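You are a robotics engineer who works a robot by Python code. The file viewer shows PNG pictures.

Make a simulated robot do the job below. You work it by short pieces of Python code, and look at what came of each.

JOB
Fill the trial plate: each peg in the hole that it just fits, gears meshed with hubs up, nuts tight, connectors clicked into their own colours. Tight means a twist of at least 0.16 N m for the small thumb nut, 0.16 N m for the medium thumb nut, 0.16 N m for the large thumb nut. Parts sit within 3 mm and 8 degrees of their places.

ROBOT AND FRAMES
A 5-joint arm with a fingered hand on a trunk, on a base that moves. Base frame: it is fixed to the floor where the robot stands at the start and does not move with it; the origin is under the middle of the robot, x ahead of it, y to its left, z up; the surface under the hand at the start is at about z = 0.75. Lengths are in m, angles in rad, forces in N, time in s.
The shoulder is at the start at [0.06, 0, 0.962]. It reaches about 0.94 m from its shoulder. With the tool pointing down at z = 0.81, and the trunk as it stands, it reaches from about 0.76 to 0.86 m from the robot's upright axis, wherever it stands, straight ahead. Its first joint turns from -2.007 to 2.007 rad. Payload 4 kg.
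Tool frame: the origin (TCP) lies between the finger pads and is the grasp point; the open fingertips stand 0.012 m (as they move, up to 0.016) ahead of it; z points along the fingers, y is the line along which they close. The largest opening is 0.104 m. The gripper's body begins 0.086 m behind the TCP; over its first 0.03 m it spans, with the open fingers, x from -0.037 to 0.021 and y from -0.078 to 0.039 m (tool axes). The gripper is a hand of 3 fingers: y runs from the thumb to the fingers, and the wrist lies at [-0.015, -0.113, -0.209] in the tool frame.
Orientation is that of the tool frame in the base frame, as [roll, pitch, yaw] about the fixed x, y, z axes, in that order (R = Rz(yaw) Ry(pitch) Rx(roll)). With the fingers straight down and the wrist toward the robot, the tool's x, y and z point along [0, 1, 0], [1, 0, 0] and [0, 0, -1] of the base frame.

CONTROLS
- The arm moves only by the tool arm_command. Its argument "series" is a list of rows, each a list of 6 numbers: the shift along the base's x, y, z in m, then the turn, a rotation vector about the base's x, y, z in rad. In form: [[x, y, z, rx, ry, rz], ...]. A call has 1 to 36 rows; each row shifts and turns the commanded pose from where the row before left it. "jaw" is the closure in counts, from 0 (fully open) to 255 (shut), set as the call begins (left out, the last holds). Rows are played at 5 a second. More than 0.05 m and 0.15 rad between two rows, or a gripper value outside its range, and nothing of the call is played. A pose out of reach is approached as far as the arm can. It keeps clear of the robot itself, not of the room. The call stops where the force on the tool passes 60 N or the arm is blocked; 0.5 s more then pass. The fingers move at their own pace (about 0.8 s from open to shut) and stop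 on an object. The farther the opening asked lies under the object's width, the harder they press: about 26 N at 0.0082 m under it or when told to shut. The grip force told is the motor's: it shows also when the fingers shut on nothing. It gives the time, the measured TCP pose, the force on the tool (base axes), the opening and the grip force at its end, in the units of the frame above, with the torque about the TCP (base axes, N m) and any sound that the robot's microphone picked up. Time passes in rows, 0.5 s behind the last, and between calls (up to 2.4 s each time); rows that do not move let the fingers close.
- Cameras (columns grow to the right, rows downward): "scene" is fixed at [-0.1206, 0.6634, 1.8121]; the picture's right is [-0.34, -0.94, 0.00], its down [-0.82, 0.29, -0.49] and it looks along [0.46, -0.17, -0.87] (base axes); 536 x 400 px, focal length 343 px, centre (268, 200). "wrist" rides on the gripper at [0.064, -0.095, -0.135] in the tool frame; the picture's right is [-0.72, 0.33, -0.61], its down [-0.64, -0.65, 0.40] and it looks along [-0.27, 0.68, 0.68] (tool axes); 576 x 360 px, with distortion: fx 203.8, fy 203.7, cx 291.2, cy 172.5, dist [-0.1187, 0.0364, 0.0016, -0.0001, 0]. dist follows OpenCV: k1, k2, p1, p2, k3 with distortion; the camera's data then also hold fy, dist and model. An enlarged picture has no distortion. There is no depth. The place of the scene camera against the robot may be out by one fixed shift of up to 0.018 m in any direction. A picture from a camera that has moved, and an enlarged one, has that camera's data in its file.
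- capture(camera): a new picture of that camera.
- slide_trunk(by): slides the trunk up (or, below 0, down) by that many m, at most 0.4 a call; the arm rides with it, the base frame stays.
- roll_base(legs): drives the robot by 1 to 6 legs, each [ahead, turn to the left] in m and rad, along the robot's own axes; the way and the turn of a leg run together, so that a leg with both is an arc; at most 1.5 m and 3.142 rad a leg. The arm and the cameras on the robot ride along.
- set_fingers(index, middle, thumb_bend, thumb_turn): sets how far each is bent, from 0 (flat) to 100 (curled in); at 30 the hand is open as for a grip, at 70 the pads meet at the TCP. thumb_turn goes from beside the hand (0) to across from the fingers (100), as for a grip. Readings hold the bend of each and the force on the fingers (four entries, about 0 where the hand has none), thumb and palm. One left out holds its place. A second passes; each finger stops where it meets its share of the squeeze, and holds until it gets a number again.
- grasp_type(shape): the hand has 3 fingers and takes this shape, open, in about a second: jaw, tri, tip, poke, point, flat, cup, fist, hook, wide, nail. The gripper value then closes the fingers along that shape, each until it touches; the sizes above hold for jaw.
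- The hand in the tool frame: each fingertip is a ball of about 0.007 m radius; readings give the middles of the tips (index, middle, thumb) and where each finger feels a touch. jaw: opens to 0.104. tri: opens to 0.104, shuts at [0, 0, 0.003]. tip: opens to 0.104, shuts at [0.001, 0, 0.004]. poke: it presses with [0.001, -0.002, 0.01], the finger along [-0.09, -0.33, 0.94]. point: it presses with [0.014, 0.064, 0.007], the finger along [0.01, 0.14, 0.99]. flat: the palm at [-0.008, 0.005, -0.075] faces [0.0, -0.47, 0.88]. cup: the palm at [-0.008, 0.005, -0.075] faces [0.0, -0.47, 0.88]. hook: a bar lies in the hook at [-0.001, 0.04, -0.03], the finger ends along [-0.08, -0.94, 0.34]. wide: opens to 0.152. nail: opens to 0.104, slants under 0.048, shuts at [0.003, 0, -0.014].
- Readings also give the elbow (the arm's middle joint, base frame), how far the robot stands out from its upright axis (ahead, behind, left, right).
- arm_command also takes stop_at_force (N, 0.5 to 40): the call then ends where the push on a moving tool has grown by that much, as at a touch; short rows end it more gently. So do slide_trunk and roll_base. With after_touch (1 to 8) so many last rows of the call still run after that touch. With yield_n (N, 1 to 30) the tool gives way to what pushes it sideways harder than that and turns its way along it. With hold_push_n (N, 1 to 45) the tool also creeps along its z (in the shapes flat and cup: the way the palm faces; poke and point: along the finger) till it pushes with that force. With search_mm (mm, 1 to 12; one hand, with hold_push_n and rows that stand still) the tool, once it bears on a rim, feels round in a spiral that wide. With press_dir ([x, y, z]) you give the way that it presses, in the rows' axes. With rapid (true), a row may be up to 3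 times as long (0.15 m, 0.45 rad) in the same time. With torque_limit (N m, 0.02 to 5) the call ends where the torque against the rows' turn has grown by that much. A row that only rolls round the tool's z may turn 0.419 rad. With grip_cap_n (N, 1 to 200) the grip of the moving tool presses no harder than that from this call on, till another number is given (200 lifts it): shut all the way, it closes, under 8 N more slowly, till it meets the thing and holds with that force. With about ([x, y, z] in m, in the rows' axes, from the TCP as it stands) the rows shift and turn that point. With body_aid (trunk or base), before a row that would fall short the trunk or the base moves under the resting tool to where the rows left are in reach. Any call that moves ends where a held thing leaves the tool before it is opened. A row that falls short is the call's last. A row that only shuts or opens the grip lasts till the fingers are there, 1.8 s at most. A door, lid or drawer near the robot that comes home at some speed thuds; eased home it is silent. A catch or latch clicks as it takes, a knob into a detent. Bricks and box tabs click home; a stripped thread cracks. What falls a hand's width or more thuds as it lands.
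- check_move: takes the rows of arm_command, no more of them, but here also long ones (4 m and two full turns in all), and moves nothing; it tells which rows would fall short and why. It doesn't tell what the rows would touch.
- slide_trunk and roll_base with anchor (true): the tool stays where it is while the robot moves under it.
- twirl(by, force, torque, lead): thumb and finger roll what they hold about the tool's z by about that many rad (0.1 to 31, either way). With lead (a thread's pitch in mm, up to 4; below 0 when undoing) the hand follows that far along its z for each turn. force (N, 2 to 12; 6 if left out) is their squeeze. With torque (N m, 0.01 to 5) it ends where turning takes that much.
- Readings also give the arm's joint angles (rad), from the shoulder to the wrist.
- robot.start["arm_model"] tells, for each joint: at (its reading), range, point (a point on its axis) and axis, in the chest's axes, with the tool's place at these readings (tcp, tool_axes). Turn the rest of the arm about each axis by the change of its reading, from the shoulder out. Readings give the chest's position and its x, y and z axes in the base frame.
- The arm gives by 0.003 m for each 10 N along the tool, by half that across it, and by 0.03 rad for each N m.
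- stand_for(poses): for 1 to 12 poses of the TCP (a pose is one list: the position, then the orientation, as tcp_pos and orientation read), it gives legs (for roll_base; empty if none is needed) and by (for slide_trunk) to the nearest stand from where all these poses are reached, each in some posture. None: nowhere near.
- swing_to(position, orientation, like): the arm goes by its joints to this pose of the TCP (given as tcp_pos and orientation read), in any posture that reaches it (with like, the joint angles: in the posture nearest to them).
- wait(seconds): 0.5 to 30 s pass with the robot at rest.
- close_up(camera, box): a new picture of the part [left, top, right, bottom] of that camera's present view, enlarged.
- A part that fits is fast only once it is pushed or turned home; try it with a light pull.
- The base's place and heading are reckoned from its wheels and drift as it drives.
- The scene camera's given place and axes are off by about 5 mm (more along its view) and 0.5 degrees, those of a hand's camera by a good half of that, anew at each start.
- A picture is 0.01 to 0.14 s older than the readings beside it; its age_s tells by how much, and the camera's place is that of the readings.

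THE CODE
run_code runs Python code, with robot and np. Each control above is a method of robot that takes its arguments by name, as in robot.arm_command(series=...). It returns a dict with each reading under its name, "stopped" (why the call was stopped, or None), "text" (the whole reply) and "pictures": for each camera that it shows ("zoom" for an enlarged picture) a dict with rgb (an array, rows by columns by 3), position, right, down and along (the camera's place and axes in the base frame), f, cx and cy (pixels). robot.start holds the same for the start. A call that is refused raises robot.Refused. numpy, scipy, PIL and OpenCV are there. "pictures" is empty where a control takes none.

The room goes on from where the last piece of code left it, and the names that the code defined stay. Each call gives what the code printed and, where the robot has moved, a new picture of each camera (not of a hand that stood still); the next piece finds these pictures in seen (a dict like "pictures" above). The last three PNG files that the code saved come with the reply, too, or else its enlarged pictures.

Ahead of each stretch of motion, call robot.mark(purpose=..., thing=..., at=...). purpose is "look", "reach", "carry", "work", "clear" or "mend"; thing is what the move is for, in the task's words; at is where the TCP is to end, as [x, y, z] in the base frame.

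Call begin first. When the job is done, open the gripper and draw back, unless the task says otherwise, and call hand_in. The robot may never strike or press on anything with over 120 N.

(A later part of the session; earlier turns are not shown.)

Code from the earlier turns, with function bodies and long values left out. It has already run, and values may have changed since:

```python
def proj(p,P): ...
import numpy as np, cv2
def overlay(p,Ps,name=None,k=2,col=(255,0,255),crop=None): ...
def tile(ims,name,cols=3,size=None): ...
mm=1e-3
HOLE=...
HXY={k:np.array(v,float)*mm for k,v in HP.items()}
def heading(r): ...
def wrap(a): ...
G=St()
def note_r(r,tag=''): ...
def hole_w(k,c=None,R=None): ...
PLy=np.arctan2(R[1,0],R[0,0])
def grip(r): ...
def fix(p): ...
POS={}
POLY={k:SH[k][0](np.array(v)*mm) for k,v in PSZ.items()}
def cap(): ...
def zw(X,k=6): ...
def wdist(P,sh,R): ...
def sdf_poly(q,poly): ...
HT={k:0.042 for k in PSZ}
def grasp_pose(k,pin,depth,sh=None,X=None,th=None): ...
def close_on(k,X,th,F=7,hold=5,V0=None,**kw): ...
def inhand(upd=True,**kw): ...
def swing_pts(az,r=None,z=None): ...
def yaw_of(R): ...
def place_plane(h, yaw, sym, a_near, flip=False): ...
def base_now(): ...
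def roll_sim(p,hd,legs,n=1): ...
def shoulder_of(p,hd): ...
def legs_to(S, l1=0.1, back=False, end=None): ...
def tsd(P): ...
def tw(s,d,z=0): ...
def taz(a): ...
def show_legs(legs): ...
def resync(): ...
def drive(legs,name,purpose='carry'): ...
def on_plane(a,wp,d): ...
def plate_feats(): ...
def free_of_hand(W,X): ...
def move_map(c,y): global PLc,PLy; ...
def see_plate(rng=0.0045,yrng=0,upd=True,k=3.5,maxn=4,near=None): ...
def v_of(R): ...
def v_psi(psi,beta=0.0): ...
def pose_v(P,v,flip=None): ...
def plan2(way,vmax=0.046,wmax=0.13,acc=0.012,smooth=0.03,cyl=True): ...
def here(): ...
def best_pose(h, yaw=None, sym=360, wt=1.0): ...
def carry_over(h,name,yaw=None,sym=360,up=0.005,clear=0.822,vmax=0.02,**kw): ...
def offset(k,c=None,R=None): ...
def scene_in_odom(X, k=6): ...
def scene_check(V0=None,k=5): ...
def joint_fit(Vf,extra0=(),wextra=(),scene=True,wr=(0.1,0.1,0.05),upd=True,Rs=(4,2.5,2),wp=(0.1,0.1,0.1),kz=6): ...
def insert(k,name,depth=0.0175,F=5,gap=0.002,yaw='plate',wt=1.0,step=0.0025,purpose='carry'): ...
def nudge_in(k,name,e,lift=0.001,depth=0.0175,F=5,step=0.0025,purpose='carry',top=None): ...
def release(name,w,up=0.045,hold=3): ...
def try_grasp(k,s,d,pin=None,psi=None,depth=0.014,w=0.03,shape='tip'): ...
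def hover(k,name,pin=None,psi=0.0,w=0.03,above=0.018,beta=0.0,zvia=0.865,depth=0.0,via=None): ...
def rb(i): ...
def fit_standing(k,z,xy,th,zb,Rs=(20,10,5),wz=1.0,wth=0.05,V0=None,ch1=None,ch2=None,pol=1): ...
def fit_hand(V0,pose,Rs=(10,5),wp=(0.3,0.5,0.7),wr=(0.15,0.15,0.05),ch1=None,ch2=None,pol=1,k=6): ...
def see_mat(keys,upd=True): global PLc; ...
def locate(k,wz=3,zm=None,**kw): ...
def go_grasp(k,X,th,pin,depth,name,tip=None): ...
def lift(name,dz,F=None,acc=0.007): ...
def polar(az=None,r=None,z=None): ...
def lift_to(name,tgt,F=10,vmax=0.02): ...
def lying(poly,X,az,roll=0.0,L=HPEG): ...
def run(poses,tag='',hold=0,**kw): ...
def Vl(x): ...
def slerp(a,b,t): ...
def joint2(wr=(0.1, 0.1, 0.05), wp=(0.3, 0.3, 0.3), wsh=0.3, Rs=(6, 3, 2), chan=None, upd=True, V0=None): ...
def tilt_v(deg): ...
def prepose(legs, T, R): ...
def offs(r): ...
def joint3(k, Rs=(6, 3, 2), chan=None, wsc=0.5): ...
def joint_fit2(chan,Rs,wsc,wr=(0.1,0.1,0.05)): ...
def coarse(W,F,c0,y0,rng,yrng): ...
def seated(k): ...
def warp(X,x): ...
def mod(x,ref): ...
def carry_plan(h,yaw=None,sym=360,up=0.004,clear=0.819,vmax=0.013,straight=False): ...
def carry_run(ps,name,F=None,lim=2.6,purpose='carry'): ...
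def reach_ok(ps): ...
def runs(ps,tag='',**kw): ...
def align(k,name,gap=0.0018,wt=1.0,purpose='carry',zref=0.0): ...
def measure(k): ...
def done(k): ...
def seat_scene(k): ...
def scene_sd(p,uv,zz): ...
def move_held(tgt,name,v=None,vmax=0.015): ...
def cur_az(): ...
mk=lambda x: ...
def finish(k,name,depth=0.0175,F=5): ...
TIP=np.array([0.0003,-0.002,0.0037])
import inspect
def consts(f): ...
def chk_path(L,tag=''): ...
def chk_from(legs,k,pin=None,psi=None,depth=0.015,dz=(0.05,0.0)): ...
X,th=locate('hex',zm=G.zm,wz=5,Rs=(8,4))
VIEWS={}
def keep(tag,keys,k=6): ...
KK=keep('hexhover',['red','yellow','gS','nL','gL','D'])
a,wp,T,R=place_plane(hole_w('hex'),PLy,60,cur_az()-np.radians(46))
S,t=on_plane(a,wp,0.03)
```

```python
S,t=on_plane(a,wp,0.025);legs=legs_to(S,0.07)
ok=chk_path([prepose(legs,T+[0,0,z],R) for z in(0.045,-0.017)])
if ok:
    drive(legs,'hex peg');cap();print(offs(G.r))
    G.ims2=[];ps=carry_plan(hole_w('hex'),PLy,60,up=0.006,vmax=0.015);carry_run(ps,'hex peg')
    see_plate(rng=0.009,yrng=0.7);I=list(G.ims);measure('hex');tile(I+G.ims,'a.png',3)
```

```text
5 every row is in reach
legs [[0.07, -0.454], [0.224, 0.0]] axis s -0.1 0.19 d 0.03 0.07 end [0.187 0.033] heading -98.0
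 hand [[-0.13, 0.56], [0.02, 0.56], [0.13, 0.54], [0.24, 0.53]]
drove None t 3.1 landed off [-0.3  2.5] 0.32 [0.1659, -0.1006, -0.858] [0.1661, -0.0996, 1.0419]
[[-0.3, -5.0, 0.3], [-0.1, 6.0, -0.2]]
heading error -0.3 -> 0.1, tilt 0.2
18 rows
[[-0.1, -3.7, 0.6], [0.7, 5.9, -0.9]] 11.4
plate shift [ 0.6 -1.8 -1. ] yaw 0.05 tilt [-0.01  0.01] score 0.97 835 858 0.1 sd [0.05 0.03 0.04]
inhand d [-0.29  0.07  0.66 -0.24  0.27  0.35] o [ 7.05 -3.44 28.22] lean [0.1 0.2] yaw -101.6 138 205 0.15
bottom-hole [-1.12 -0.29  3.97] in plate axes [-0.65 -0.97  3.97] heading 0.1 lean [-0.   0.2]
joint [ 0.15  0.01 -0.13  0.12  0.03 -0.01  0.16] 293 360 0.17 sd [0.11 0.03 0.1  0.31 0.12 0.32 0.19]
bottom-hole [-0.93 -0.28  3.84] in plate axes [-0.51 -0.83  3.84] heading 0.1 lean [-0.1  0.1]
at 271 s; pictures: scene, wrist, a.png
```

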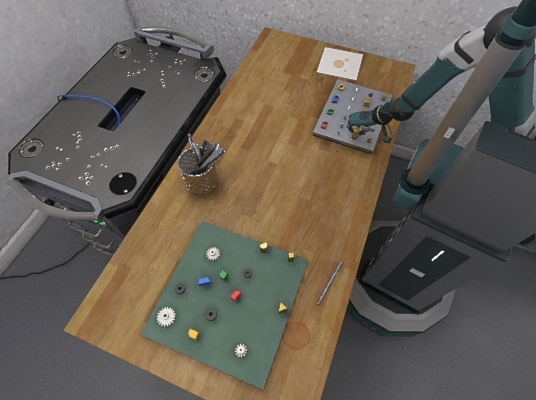

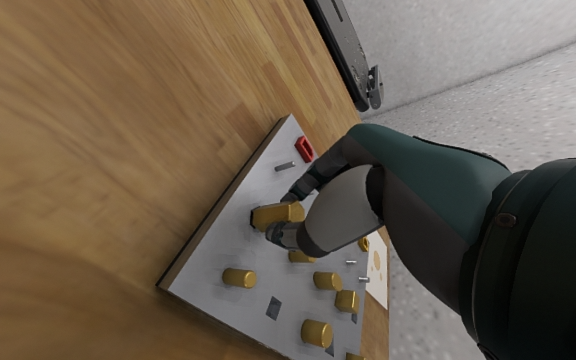

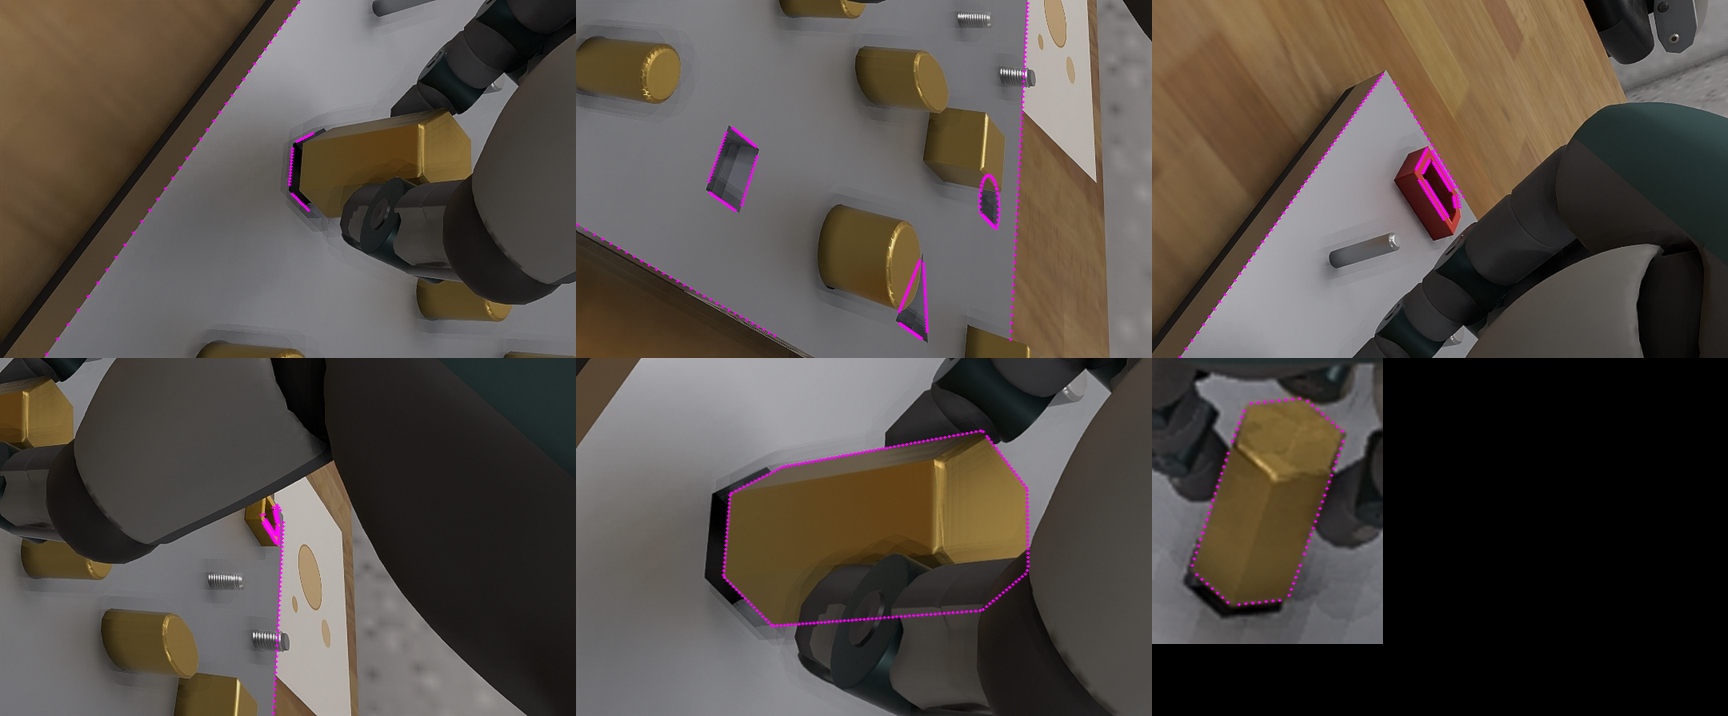

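```python
SHX={'gS':-0.135,'gL':-0.0948,'gM':-0.0495,'nS':0.0122,'nM':0.0678,'nL':0.128}
PV=[]
def keep_plate(tag,keys=('gS','gL','gM','nS','nM','nL')):
    c,R=G.pl;out=[]
    for q in keys:
        X_=c+R@np.array([SHX[q],0.0247,0.012]);u=proj(G.W,X_)[0]
        if 5<u[0]<571 and 5<u[1]<355 and np.all(free_of_hand(fix(G.W),X_[None])):
            z=zw(X_);PV.append(dict(k=q,z=z,pl=(c.copy(),R.copy()),tag=tag));out.append(z['rgb'])
    return out
try: print(len(keep_plate('hex')))
except Exception as ex: print(ex)
e=offset('hex');r=nudge_in('hex','hex peg',e,lift=0);cap()
tile([zw(hole_w('hex')+[0,0,0.012])['rgb']],'a.png',1)
```

```text
setting an array element with a sequence. The requested array has an inhomogeneous shape after 2 dimensions. The detected shape was (2, 1) + inhomogeneous part.
bottom-hole [-0.93 -0.28  3.84] in plate axes [-0.51 -0.83  3.84] heading 0.1 lean [-0.1  0.1]
None depth 17.5
w 0.0131 F 11.8 tips [[-0.1, 12.1, 3.3], [-7.8, -3.1, -59.0], [-0.3, -19.3, 3.5]] touch [[0.4, 8.1, 3.3], None, [-0.1, -13.7, 3.4]] ff [11.9, 0.0, 0.1, 0.0, 11.4, 0.1] f [-0.6, 0.8, -0.8] tq [-0.02, -0.05, 0.03]
at 274 s; pictures: scene, wrist, a.png
```

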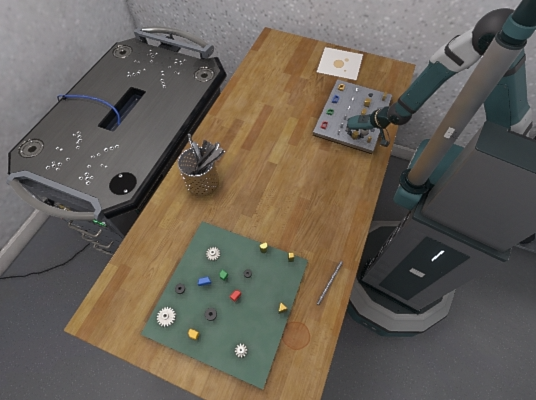

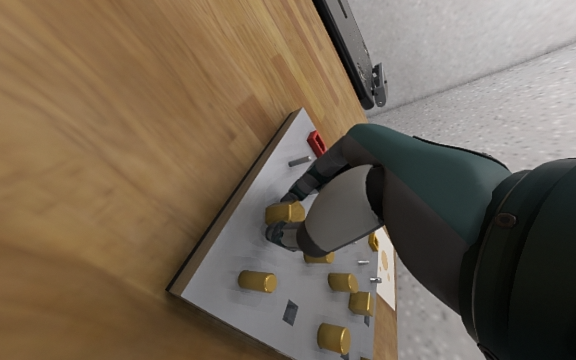

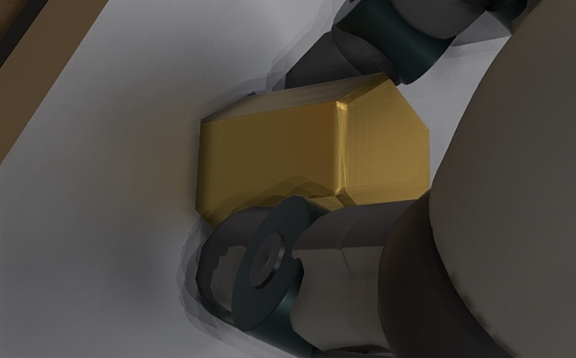

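```python
release('hex peg',0.031,up=0.055,hold=2); done('hex');cap()
I=[seat_scene('hex'),seat_scene('r22')]
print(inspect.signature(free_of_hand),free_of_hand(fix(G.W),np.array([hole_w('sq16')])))
tile(I,'a.png',2)
print(tsd(G.sh),taz(heading(G.r)))
```

```text
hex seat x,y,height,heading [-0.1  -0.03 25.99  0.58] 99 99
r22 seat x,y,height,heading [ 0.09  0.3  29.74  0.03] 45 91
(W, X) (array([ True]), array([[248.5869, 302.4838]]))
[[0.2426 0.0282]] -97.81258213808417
at 276 s; pictures: scene, wrist, a.png
```

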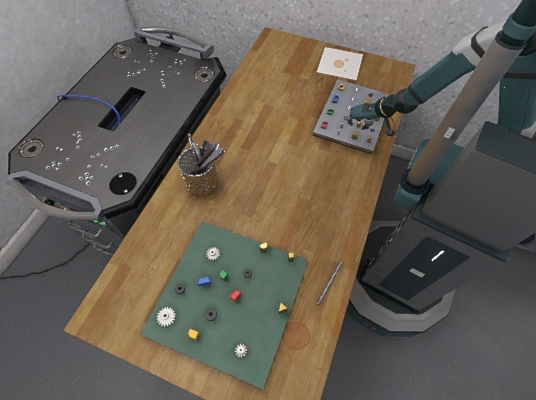

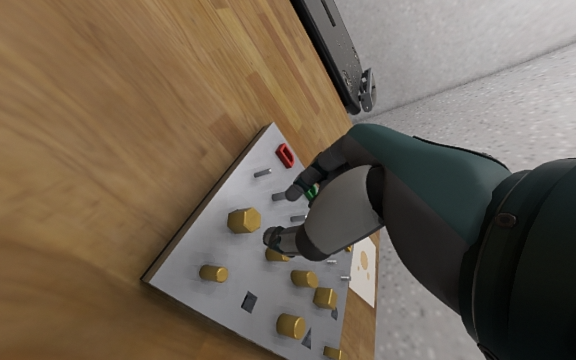

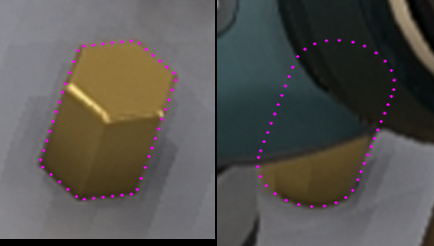

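```python
def keep_plate(tag,keys=('gS','gL','gM','nS','nM','nL')):
    c,R=G.pl;out=[]
    for q in keys:
        X_=c+R@np.array([SHX[q],0.0247,0.012]);u=proj(G.W,X_)[0]
        if 5<u[0]<571 and 5<u[1]<355 and free_of_hand(fix(G.W),X_[None])[0][0]:
            z=zw(X_);PV.append(dict(k=q,z=z,pl=(c.copy(),R.copy()),tag=tag));out.append(z['rgb'])
    return out
print(len(keep_plate('hex up')))
legs=[[0,np.radians(52)]]
TIP_tip=TIP.copy();TIP=np.array([-0.0023,-0.002,0.0037])
ok=chk_from(legs,'tri',pin=0)
if ok:
    drive(legs,'triangular peg','reach')
    note_r(robot.grasp_type(shape='jaw'),'shape')
    hover('tri','triangular peg',pin=0,w=0.036)
    grip(G.r)
    see_mat(['tri'])
    X,th=locate('tri',zm=G.zm,wz=5,Rs=(8,4))
    tile(list(G.ims)+[G.im,seat_scene('r22')],'a.png',3)
```

```text
3
[[0, np.float64(0.9075712110370514)]] sh [[0.227 0.079]] a 55.7 J1 101.5 psi 13.7 wrist 0.549
 7 every row is in reach
legs [[0.0, 0.908]] axis s 0.18 0.18 d 0.04 0.04 end [0.184 0.037] heading -45.8
 hand [[0.19, 0.49], [-0.01, 0.45]]
drove None t 2.6 landed off [-0.1  0.2] -0.1 [0.1647, -0.1014, 0.044] [0.1669, -0.099, 1.0423]
psi 13.7 a 55.7 J1 101.6 wrist 0.547 12
w 0.0359 F 0.0 tips [[6.2, 25.8, 4.4], [-12.0, 25.1, 3.4], [-0.3, -25.5, 2.9]] touch [] ff [0.0, 0.0, 0.0, 0.0, 0.1, 0.0] f [-0.2, 0.3, 0.0] tq [-0.02, 0.01, -0.01]
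mat [ 3.04  1.72  0.18 -0.43] 115 144 0.12
tri off [ 0.01  0.03 -0.03 -0.4 ] 145 181 0.1
r22 seat x,y,height,heading [ 0.14  0.13 25.8   0.06] 81 84
at 283 s; pictures: scene, wrist, a.png
```

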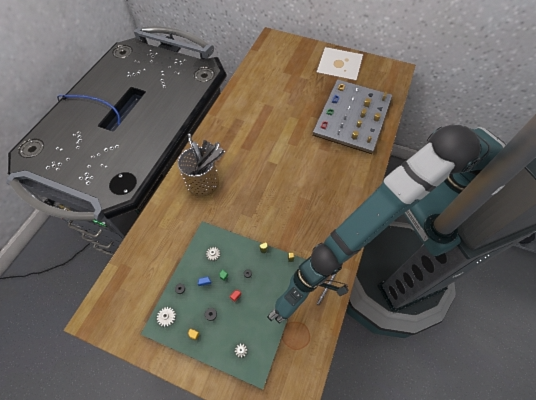

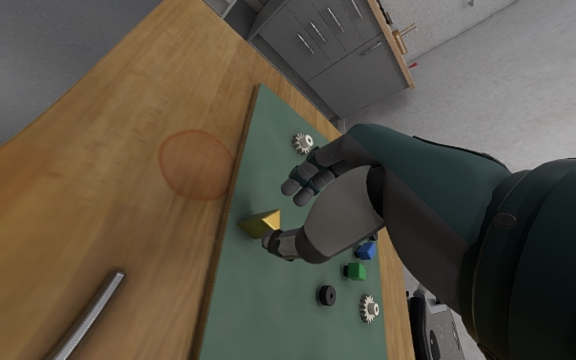

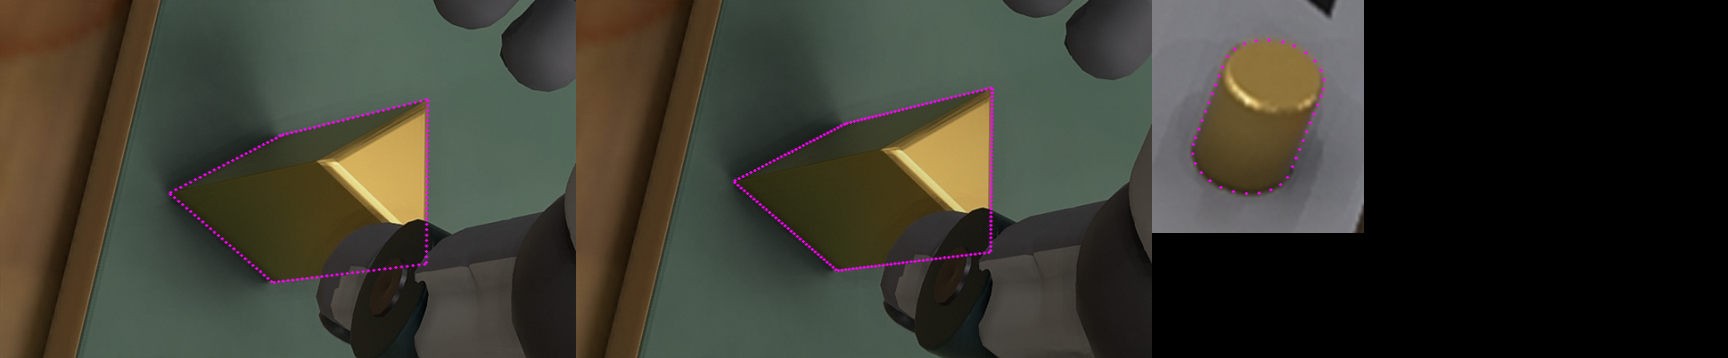

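```python
print((POLY['tri']/mm).round(1))
KK=keep('trihover',['blue','green','gM','nS','gS'])
TIP=np.array([-0.0026,0.0,0.0037])
go_grasp('tri',X,th,0,0.015,'triangular peg')
close_on('tri',X,th,F=6,hold=5);print(offs(G.r))
tile(KK+[G.im],'a.png',3)
```

```text
[[  0.   15.4]
 [-13.4  -7.7]
 [ 13.3  -7.7]]
move [  3.4   0.6 -31.2] psi 13.7
w 0.0068 F 4.4 tips [[6.6, 6.5, 3.8], [-10.9, 11.2, 4.6], [0.6, -15.6, 3.2]] touch [[1.5, 4.6, 4.9], [-7.6, 9.0, 4.2], [0.0, -8.9, 2.9]] ff [3.5, 4.6, 0.0, 0.0, 4.7, 0.0] f [-0.23, 0.13, 0.25] tq [-0.01, 0.01, 0.02]
inhand d [-0.65 -0.82 -1.44  0.09  0.01 -0.52] o [ 0.97 -1.51 29.47] lean [ 0.1 -0.1] yaw 26.9 100 208 0.1
[[-5.1, -1.9, 1.1], [3.3, -2.2, -0.4], [-0.6, 6.7, -0.3]]
at 286 s; pictures: scene, wrist, a.png
```

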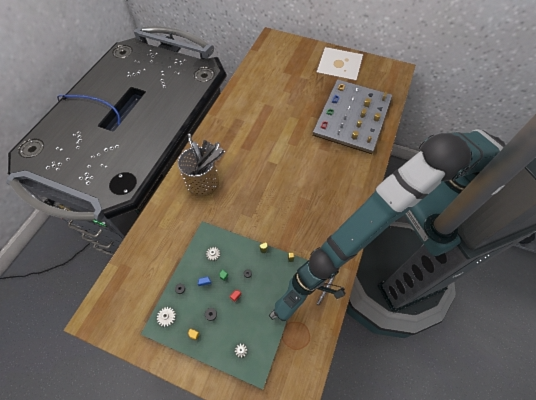

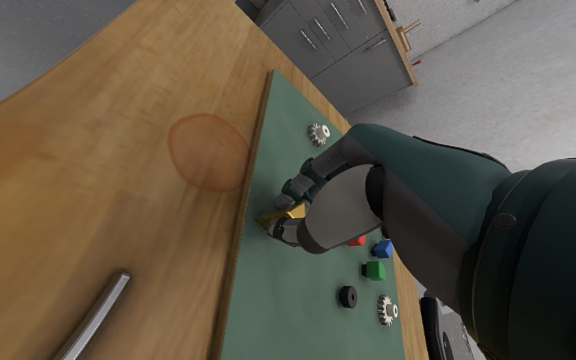

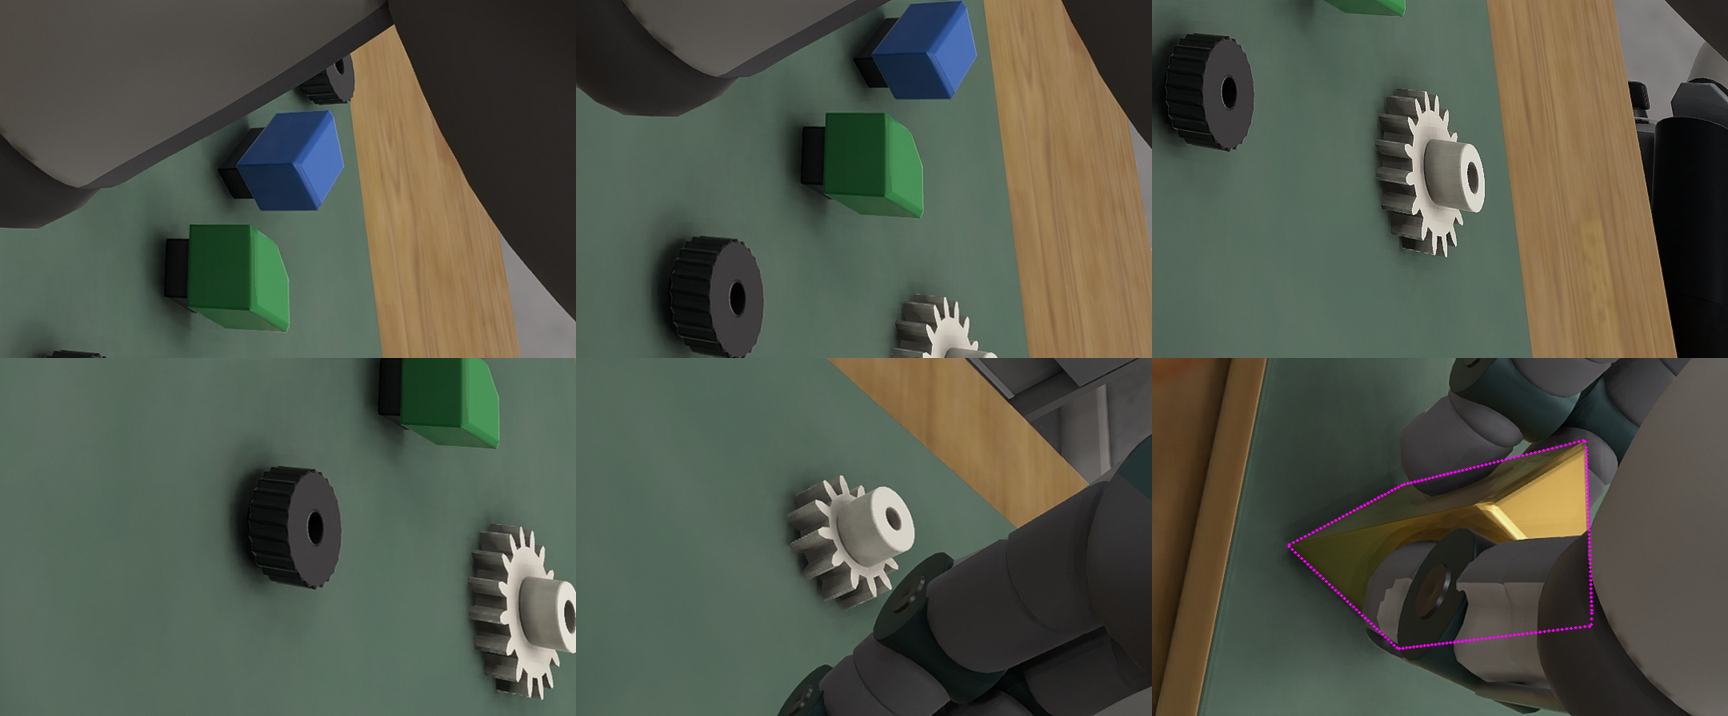

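```python
lift('triangular peg',0.058,F=11); inhand(); print(offs(G.r))
a,wp,T,R=place_plane(hole_w('tri'),PLy,120,cur_az()-np.radians(69))
print('a',taz(a),'hole',tsd(hole_w('tri')))
for d in(0.0,-0.02,-0.04):
    S,t=on_plane(a,wp,d);print(d,tsd(S).round(3),round(t,3),wdist(T,np.r_[S[:2],G.sh[2]],R).round(3))
S,t=on_plane(a,wp,-0.025)
for l1 in(0.0,0.05):
    legs=legs_to(S,l1);show_legs(legs)
tile([G.im],'a.png',1)
```

```text
w 0.0063 F 11.2 tips [[6.6, 6.5, 3.8], [-12.3, 10.8, 5.1], [0.3, -14.9, 2.7]] touch [[2.1, 4.6, 4.4], [-8.0, 9.0, 4.1], [0.4, -8.7, 2.9]] ff [7.4, 7.2, 0.0, 0.0, 9.5, 0.0] f [0.8, 0.4, -1.3] tq [0.01, -0.04, 0.02]
inhand d [-0.21  0.08 -0.21  0.61 -0.56 -1.35] o [ 0.55 -1.21 29.3 ] lean [-0.1 -0.9] yaw 25.6 97 209 0.07
[[-4.5, -1.9, 0.6], [4.3, -1.8, -1.0], [0.1, 6.2, 0.2]]
a -11.532231112015994 hole [[0.5766 0.3785]]
0.0 [[ 0.499 -0.   ]] 0.274 0.276
-0.02 [[ 0.494 -0.02 ]] 0.295 0.296
-0.04 [[ 0.49 -0.04]] 0.315 0.317
legs [[0.0, -0.957], [0.257, 0.0]] axis s 0.18 0.43 d -0.01 0.03 end [ 0.435 -0.014] heading -100.7
 hand [[-0.07, 0.63], [0.23, 0.69], [0.36, 0.66], [0.48, 0.64]]
legs [[0.05, -1.032], [0.214, 0.0]] axis s 0.19 0.44 d -0.01 0.05 end [ 0.435 -0.009] heading -105.0
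 hand [[-0.03, 0.66], [0.33, 0.69], [0.43, 0.66], [0.53, 0.64]]
at 288 s; pictures: scene, wrist, a.png
```

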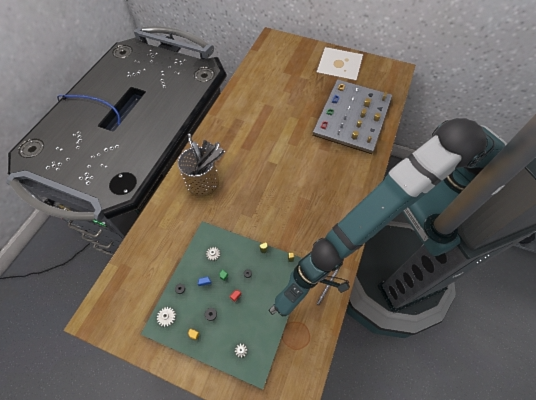

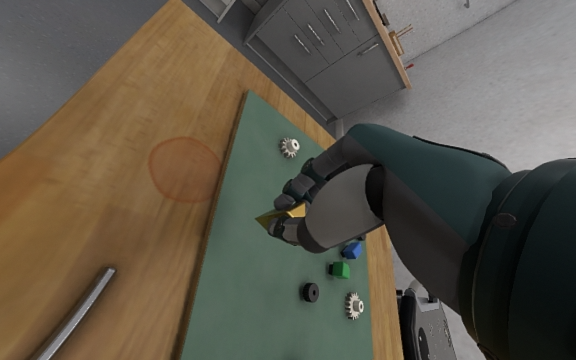

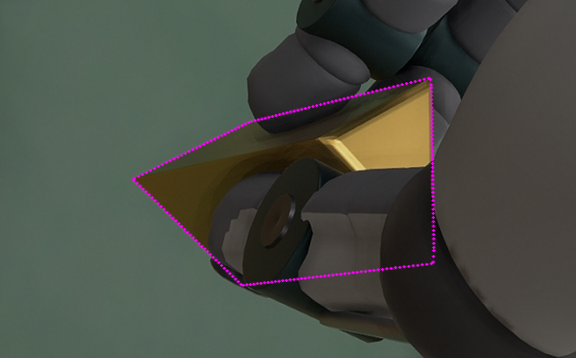

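```python
legs=legs_to(S,0.0)
ok=chk_path([prepose(legs,T+[0,0,z],R) for z in(0.045,-0.017)])
if ok:
    drive(legs,'triangular peg');cap();print(offs(G.r))
    see_plate(rng=0.012,yrng=0.7);I=list(G.ims);print(len(keep_plate('tri drive')))
    tile(I,'a.png',3)
```

```text
6 every row is in reach
legs [[0.0, -0.957], [0.257, 0.0]] axis s 0.18 0.43 d -0.01 0.03 end [ 0.435 -0.014] heading -100.7
 hand [[-0.07, 0.63], [0.23, 0.69], [0.36, 0.66], [0.48, 0.64]]
drove None t 4.3 landed off [8.5 0.7] 1.77 [0.3329, -0.3044, -0.877] [0.3321, -0.3018, 1.0432]
[[-3.6, -2.8, 1.7], [4.5, -1.8, 0.0], [-0.1, 4.7, 0.7]]
plate shift [-3.8  0.9 -0.4] yaw 0.17 tilt [ 0.04 -0.18] score 1.12 482 530 0.19 sd [0.06 0.03 0.23]
0
at 292 s; pictures: scene, wrist, a.png
```

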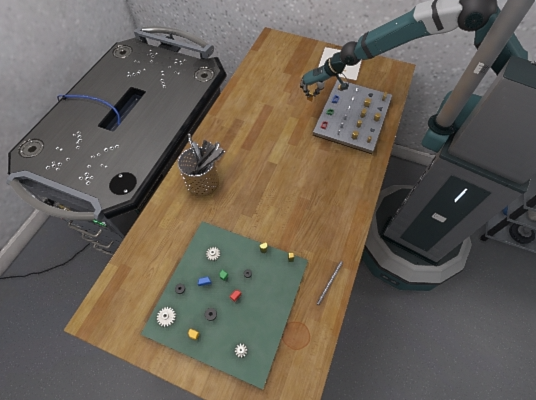

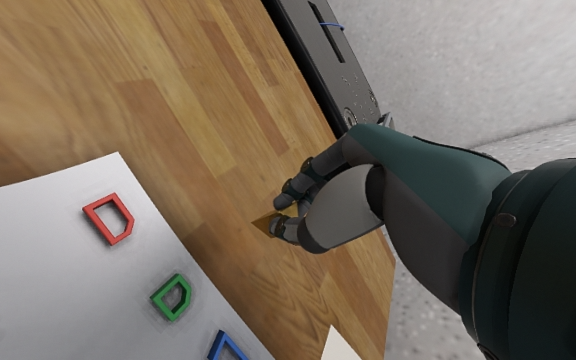

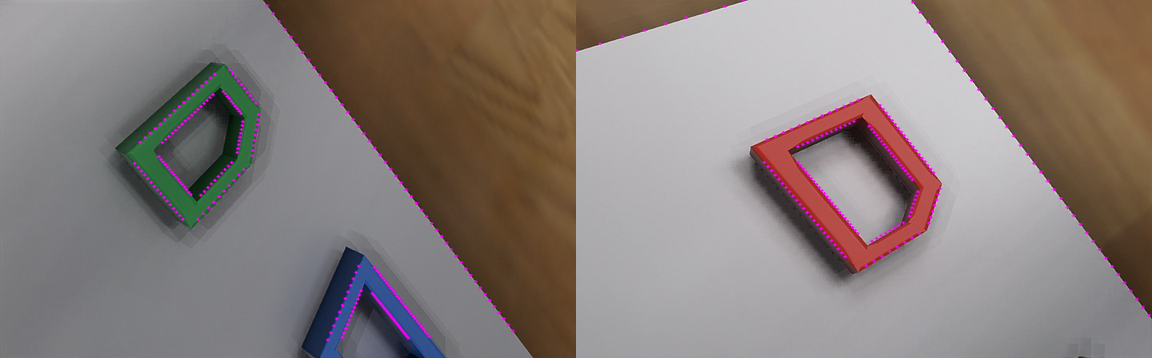

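```python
G.ims2=[];ps=carry_plan(hole_w('tri'),PLy,120,up=0.005,vmax=0.017);carry_run(ps,'triangular peg')
see_plate(rng=0.006,yrng=0.7);I=list(G.ims);measure('tri');tile(I+G.ims,'a.png',3);print(len(keep_plate('tri hole')))
```

```text
heading error 0.9 -> -0.3, tilt 0.4
24 rows
[[-3.3, -3.1, 2.0], [3.8, -1.9, 3.1], [-1.0, 6.0, 0.1]] 10.0
plate shift [ 1.4 -1.7  0.4] yaw 0.01 tilt [0.02 0.07] score 1.27 924 967 0.25 sd [0.06 0.1  0.14]
inhand d [ 0.05  0.92 -0.47 -1.7  -7.36 -1.2 ] o [-2.04 -1.03 29.13] lean [-4.3  6. ] yaw -42.6 38 204 0.07
bottom-hole [ 1.24 -1.06  7.47] in plate axes [1.62 0.02 7.47] heading -1.2 lean [-7.3  1.7]
joint [-0.1  -0.06 -0.45  0.47 -1.04 -1.12 -0.49] 122 360 0.13 sd [0.18 0.09 0.37 0.53 0.34 0.23 0.62]
bottom-hole [ 1.53 -1.25  7.06] in plate axes [1.97 0.07 7.07] heading -2.3 lean [-8.3  1.2]
5
at 297 s; pictures: scene, wrist, a.png
```

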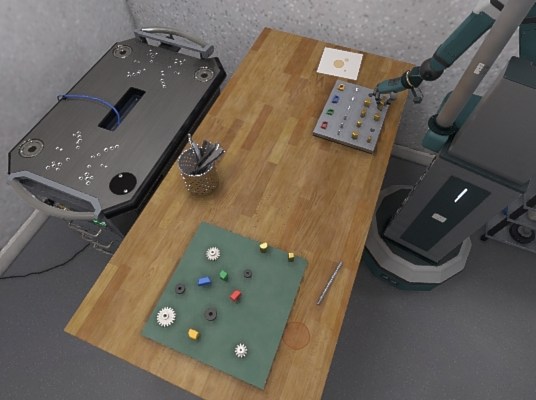

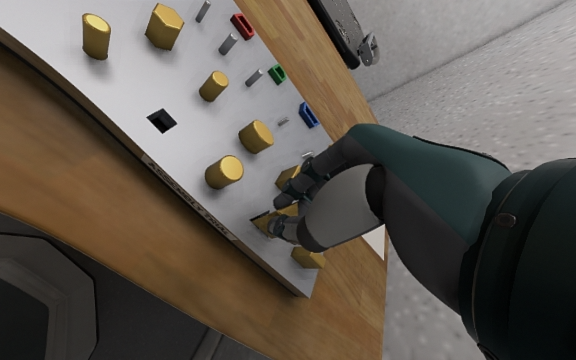

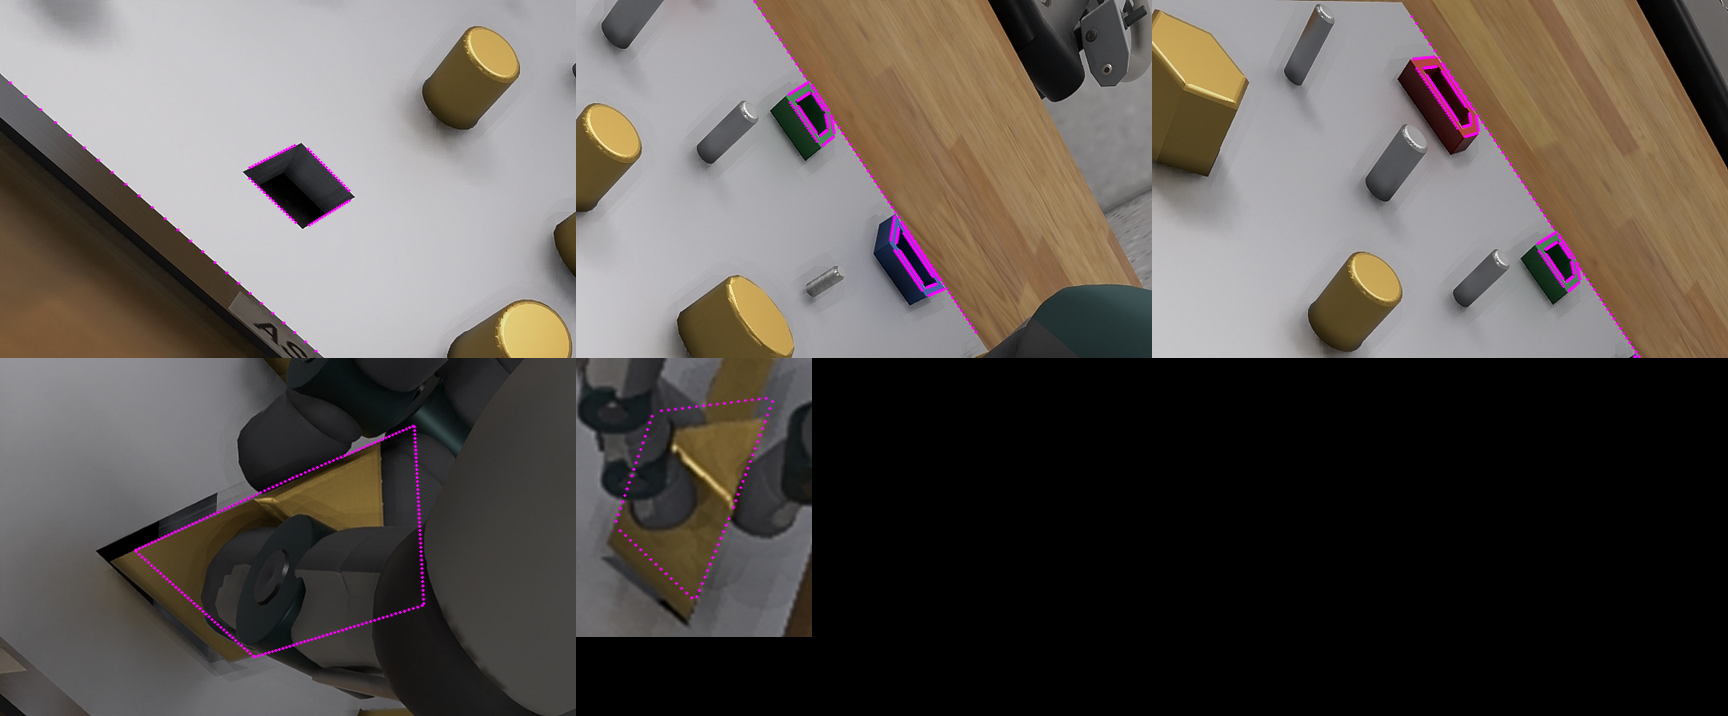

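```python
grip(G.r)
p_bad=G.part
best=None
for dz in(0.004,0.006,0.008):
    G.part=(p_bad[0]+G.R.T@np.array([0,0,-dz]),p_bad[1])
    x,ims=joint_fit2(rb,(14,8,4,2),0.5);x,ims=joint_fit2(rb,(4,2.5,2),0.5);e=offset('tri')
zz=zw(G.T+G.R@[0,0,0.015])
tile(ims+[zz['rgb'],cv2.resize(scene_in_odom(G.T)['rgb'][130:290,190:350],None,fx=3,fy=3,interpolation=cv2.INTER_CUBIC)],'a.png',2)
```

```text
w 0.007 F 10.5 tips [[6.5, 6.9, 1.8], [-12.1, 8.7, 2.5], [0.4, -13.2, 3.4]] touch [[3.2, 3.8, 3.8], [-8.3, 6.8, 5.6], [-0.6, -7.2, 3.5]] ff [10.0, 12.8, 0.1, 0.0, 11.8, 0.0] f [-2.6, -0.6, 7.3] tq [-0.02, -0.04, 0.02]
joint [ 0.37 -0.81 -3.03  0.82 -0.11  0.29 -1.38] 248 351 0.24 sd [0.13 0.04 0.14 0.29 0.21 0.24 0.3 ]
joint [-0.08  0.06  0.02  0.15  0.43  0.63 -1.25] 264 350 0.21 sd [0.14 0.03 0.14 0.28 0.16 0.14 0.26]
bottom-hole [ 1.99 -1.67  0.04] in plate axes [2.59 0.07 0.04] heading -1.3 lean [-8.   0.2]
joint [ 0.37 -0.81 -0.99  0.64  0.02  0.4  -1.57] 249 353 0.25 sd [0.14 0.04 0.15 0.28 0.2  0.26 0.3 ]
joint [-0.12  0.06  0.03  0.36  0.29  0.54 -1.26] 267 349 0.21 sd [0.13 0.03 0.14 0.28 0.16 0.14 0.26]
bottom-hole [ 1.95 -1.66  0.08] in plate axes [2.56 0.05 0.08] heading -1.3 lean [-8.   0.2]
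joint [ 0.35 -0.81  1.01  0.93 -0.09  0.41 -1.38] 239 351 0.24 sd [0.13 0.05 0.14 0.28 0.21 0.26 0.31]
joint [-0.09  0.06  0.01  0.08  0.36  0.49 -1.23] 264 350 0.2 sd [0.14 0.03 0.13 0.28 0.16 0.14 0.26]
bottom-hole [ 1.98 -1.67  0.07] in plate axes [2.59 0.06 0.07] heading -1.3 lean [-8.1  0.2]
at 297 s; pictures: a.png
```

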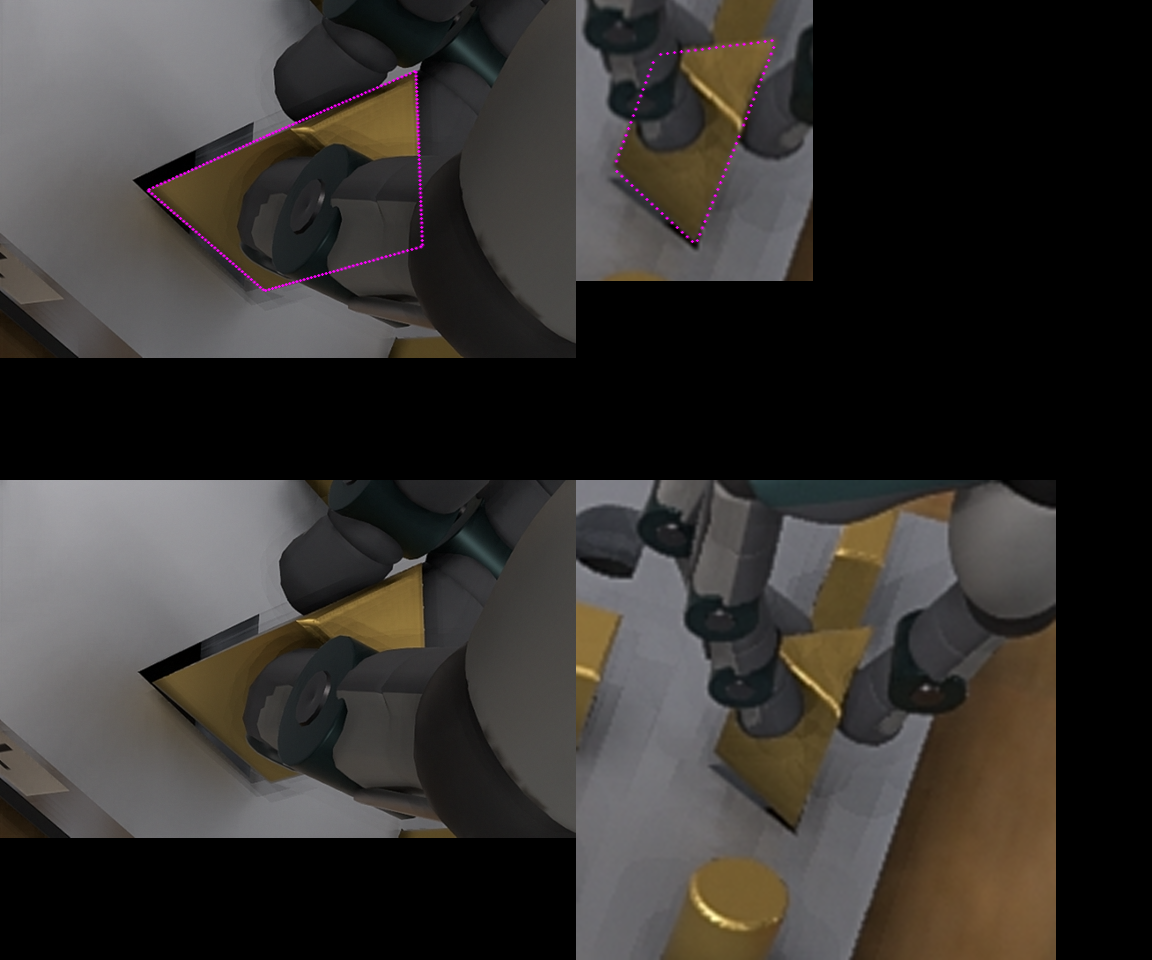

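```python
p0,v=here();tgt=p0+[0,0,0.005]
robot.mark(purpose='mend',thing='triangular peg',at=tgt.tolist())
r=run([(P,pose_v(P,v)) for P in(p0+[0,0,0.0025],tgt)],'ease');grip(r);cap()
see_plate(rng=0.003)
x,ims=joint_fit2(rb,(12,6,3,2),0.5);x,ims=joint_fit2(rb,(4,2.5,2),0.5);e=offset('tri')
for wt in(0.01,1,5): T,Rn,e0=best_pose(hole_w('tri')+[0,0,0.0018],PLy,120,wt)
tile(ims,'a.png',2)
```

```text
w 0.0076 F 10.8 tips [[5.8, 7.4, 3.9], [-12.0, 9.2, 4.2], [0.3, -12.8, 3.1]] touch [[3.4, 3.8, 4.2], [-7.9, 7.0, 3.9], [0.3, -7.2, 2.9]] ff [9.7, 10.9, 0.0, 0.0, 9.8, 0.0] f [0.5, -0.7, -0.9] tq [0.0, 0.04, 0.01]
plate shift [-0.7 -1.   0.2] yaw -0.05 tilt [-0.12  0.15] score 1.27 907 970 0.27 sd [0.06 0.1  0.14]
joint [ 0.38 -0.11 -0.67 -1.47  1.18  1.77 -1.36] 228 353 0.19 sd [0.13 0.05 0.14 0.25 0.19 0.18 0.26]
joint [ 0.   -0.   -0.    0.01 -0.   -0.02 -1.36] 230 353 0.18 sd [0.13 0.05 0.14 0.25 0.19 0.18 0.26]
bottom-hole [ 1.36 -1.74  0.48] in plate axes [ 2.17 -0.4   0.48] heading 0.4 lean [-6.8  1.9]
heading error -9.6 -> 10.4, tilt 6.7
heading error -9.6 -> 3.9, tilt 4.5
heading error -9.6 -> -8.1, tilt 0.5
at 298 s; pictures: scene, wrist, a.png
```

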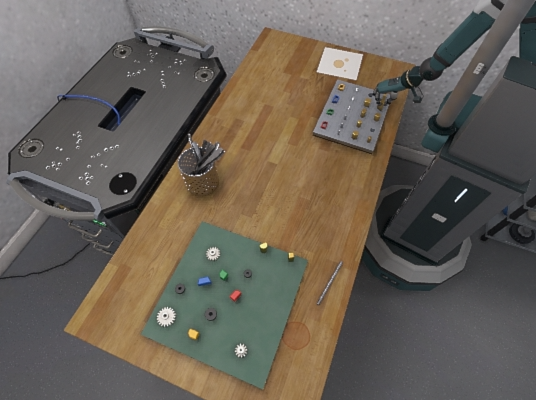

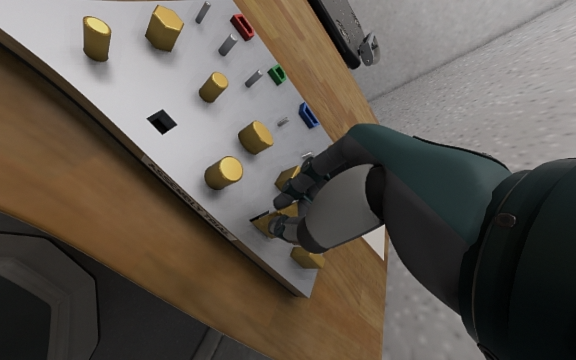

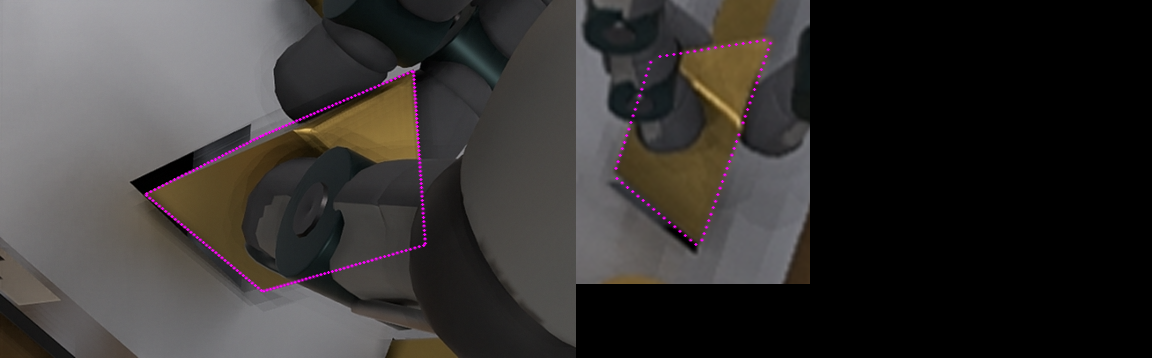

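```python
Rw=G.R@G.part[1];ax=Rw[:,2];gp=G.T+G.R@[-0.002,0,0.004];bot=G.T+G.R@G.part[0]
L=(gp-bot)@ax;print('grip above foot',L/mm,'axis',ax)
T,Rn,e0=best_pose(hole_w('tri')+[0,0,0.0018],PLy,120,0.01);print(np.degrees(wrap(3*(yaw_of(Rn@G.part[1])-PLy))/3))
top=-np.r_[ax[:2],0]*L;print(top/mm)
p0,v=here();G.z_mouth=p0[2]-e[2];d=np.r_[-e[:2],0]
pts=[p0+0.5*d,p0+d]+[p0+d+[0,0,-e[2]-h*mm]+top*f for h,f in((1.5,0),(3,0.12),(4.5,0.35),(6,0.58),(8,0.8),(10,0.95),(12.5,1),(15,1),(17,1))]
robot.mark(purpose='carry',thing='triangular peg',at=pts[-1].tolist())
r=run([(P,pose_v(P,v)) for P in pts],'insert tri',stop_at_force=5);print(r['stopped'],(G.z_mouth-G.cmd[0][2])/mm);grip(r);cap()
tile([zw(G.T+G.R@[0,0,0.015])['rgb'],cv2.resize(scene_in_odom(G.T)['rgb'][130:290,190:350],None,fx=3,fy=3,interpolation=cv2.INTER_CUBIC)],'a.png',2)
```

```text
grip above foot 33.276923778107566 axis [-0.0646  0.1046  0.9924]
heading error -9.6 -> 10.4, tilt 6.7
0.6099615797099934
[ 2.1486 -3.4799 -0.    ]
stopped in row 5: the force on the tool changed by as much as was asked; the commanded pose now lies on the row's line, as far along as the tool got 1.9346495668918218
w 0.0078 F 10.5 tips [[5.5, 6.2, 2.2], [-12.2, 9.5, 4.2], [0.3, -12.8, 3.1]] touch [[2.4, 4.1, 3.9], [-8.0, 7.4, 4.3], [0.3, -7.8, 2.5]] ff [9.7, 10.8, 0.1, 0.0, 10.3, 0.0] f [-0.7, -0.1, 0.6] tq [0.02, 0.0, 0.04]
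at 299 s; pictures: scene, wrist, a.png
```

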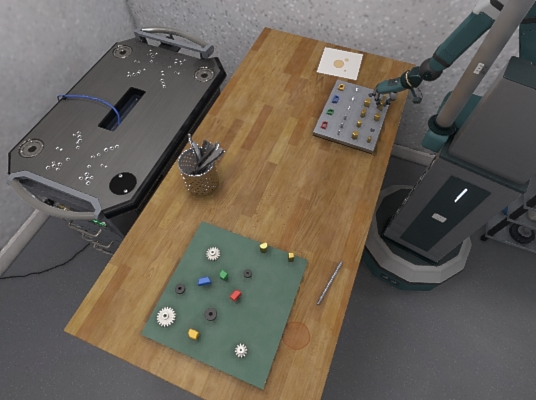

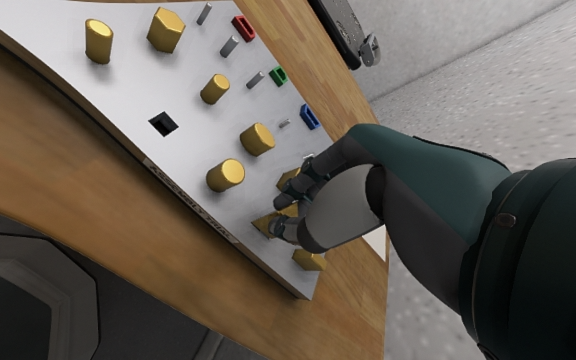

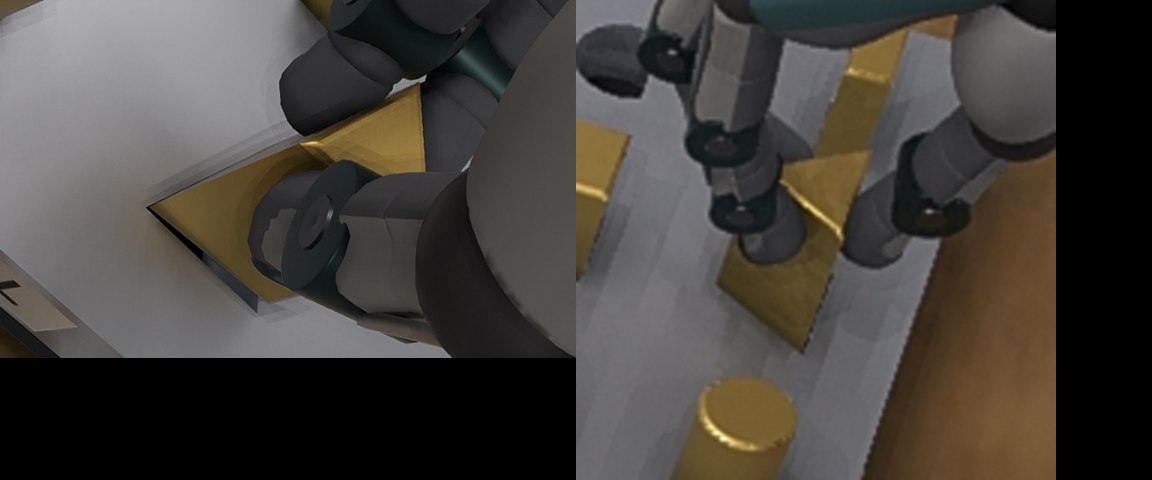

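```python
see_plate(rng=0.003);I=list(G.ims)
x,ims=joint_fit2(rb,(8,4,2),0.5);x,ims=joint_fit2(rb,(4,2.5,2),0.5);e=offset('tri')
c,R=G.pl;z=zw(hole_w('tri')+[0,0,0.006])
Pw=c+np.c_[HOLE['tri']+HXY['tri'],np.zeros(3)]@R.T
Vb=G.T+(G.part[0]+np.c_[POLY['tri'],np.zeros(3)]@G.part[1].T)@G.R.T
print(((Vb-c)@R-np.r_[HXY['tri'],0])/mm,HOLE['tri']/mm)
o=overlay(z,[np.vstack([np.linspace(Pw[i],Pw[(i+1)%3],20) for i in range(3)])],k=2)
tile([o]+ims,'a.png',2)
```

```text
plate shift [0.3 0.1 1.2] yaw -0.02 tilt [-0.07 -0.  ] score 1.25 917 972 0.28 sd [0.06 0.1  0.14]
joint [ 0.24 -0.42  0.26 -0.29 -2.04 -0.75 -1.67] 221 348 0.26 sd [0.12 0.06 0.12 0.3  0.25 0.24 0.29]
joint [-0.31  0.1   0.09  0.24  0.76  0.52 -1.43] 210 350 0.16 sd [0.13 0.05 0.13 0.27 0.26 0.24 0.3 ]
bottom-hole [ 0.72 -0.03 -0.33] in plate axes [ 0.56  0.45 -0.33] heading 0.4 lean [-7.9  1.9]
[[  0.5339  15.8602  -0.8366]
 [-12.6528  -7.3312  -1.9128]
 [ 13.7934  -7.1692   1.7562]] [[  0.      16.0074]
 [-13.8628  -8.0037]
 [ 13.8628  -8.0037]]
at 299 s; pictures: none, as the robot has not moved
```

View /tmp/a.png

```text
The path /tmp/a.png does not exist. Please provide a valid path.
```

```python
import os;print(os.getcwd());tile([o]+ims,'b.png',2)
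```

```text
/workdir/runs/start0
at 299 s; pictures: none, as the robot has not moved
```

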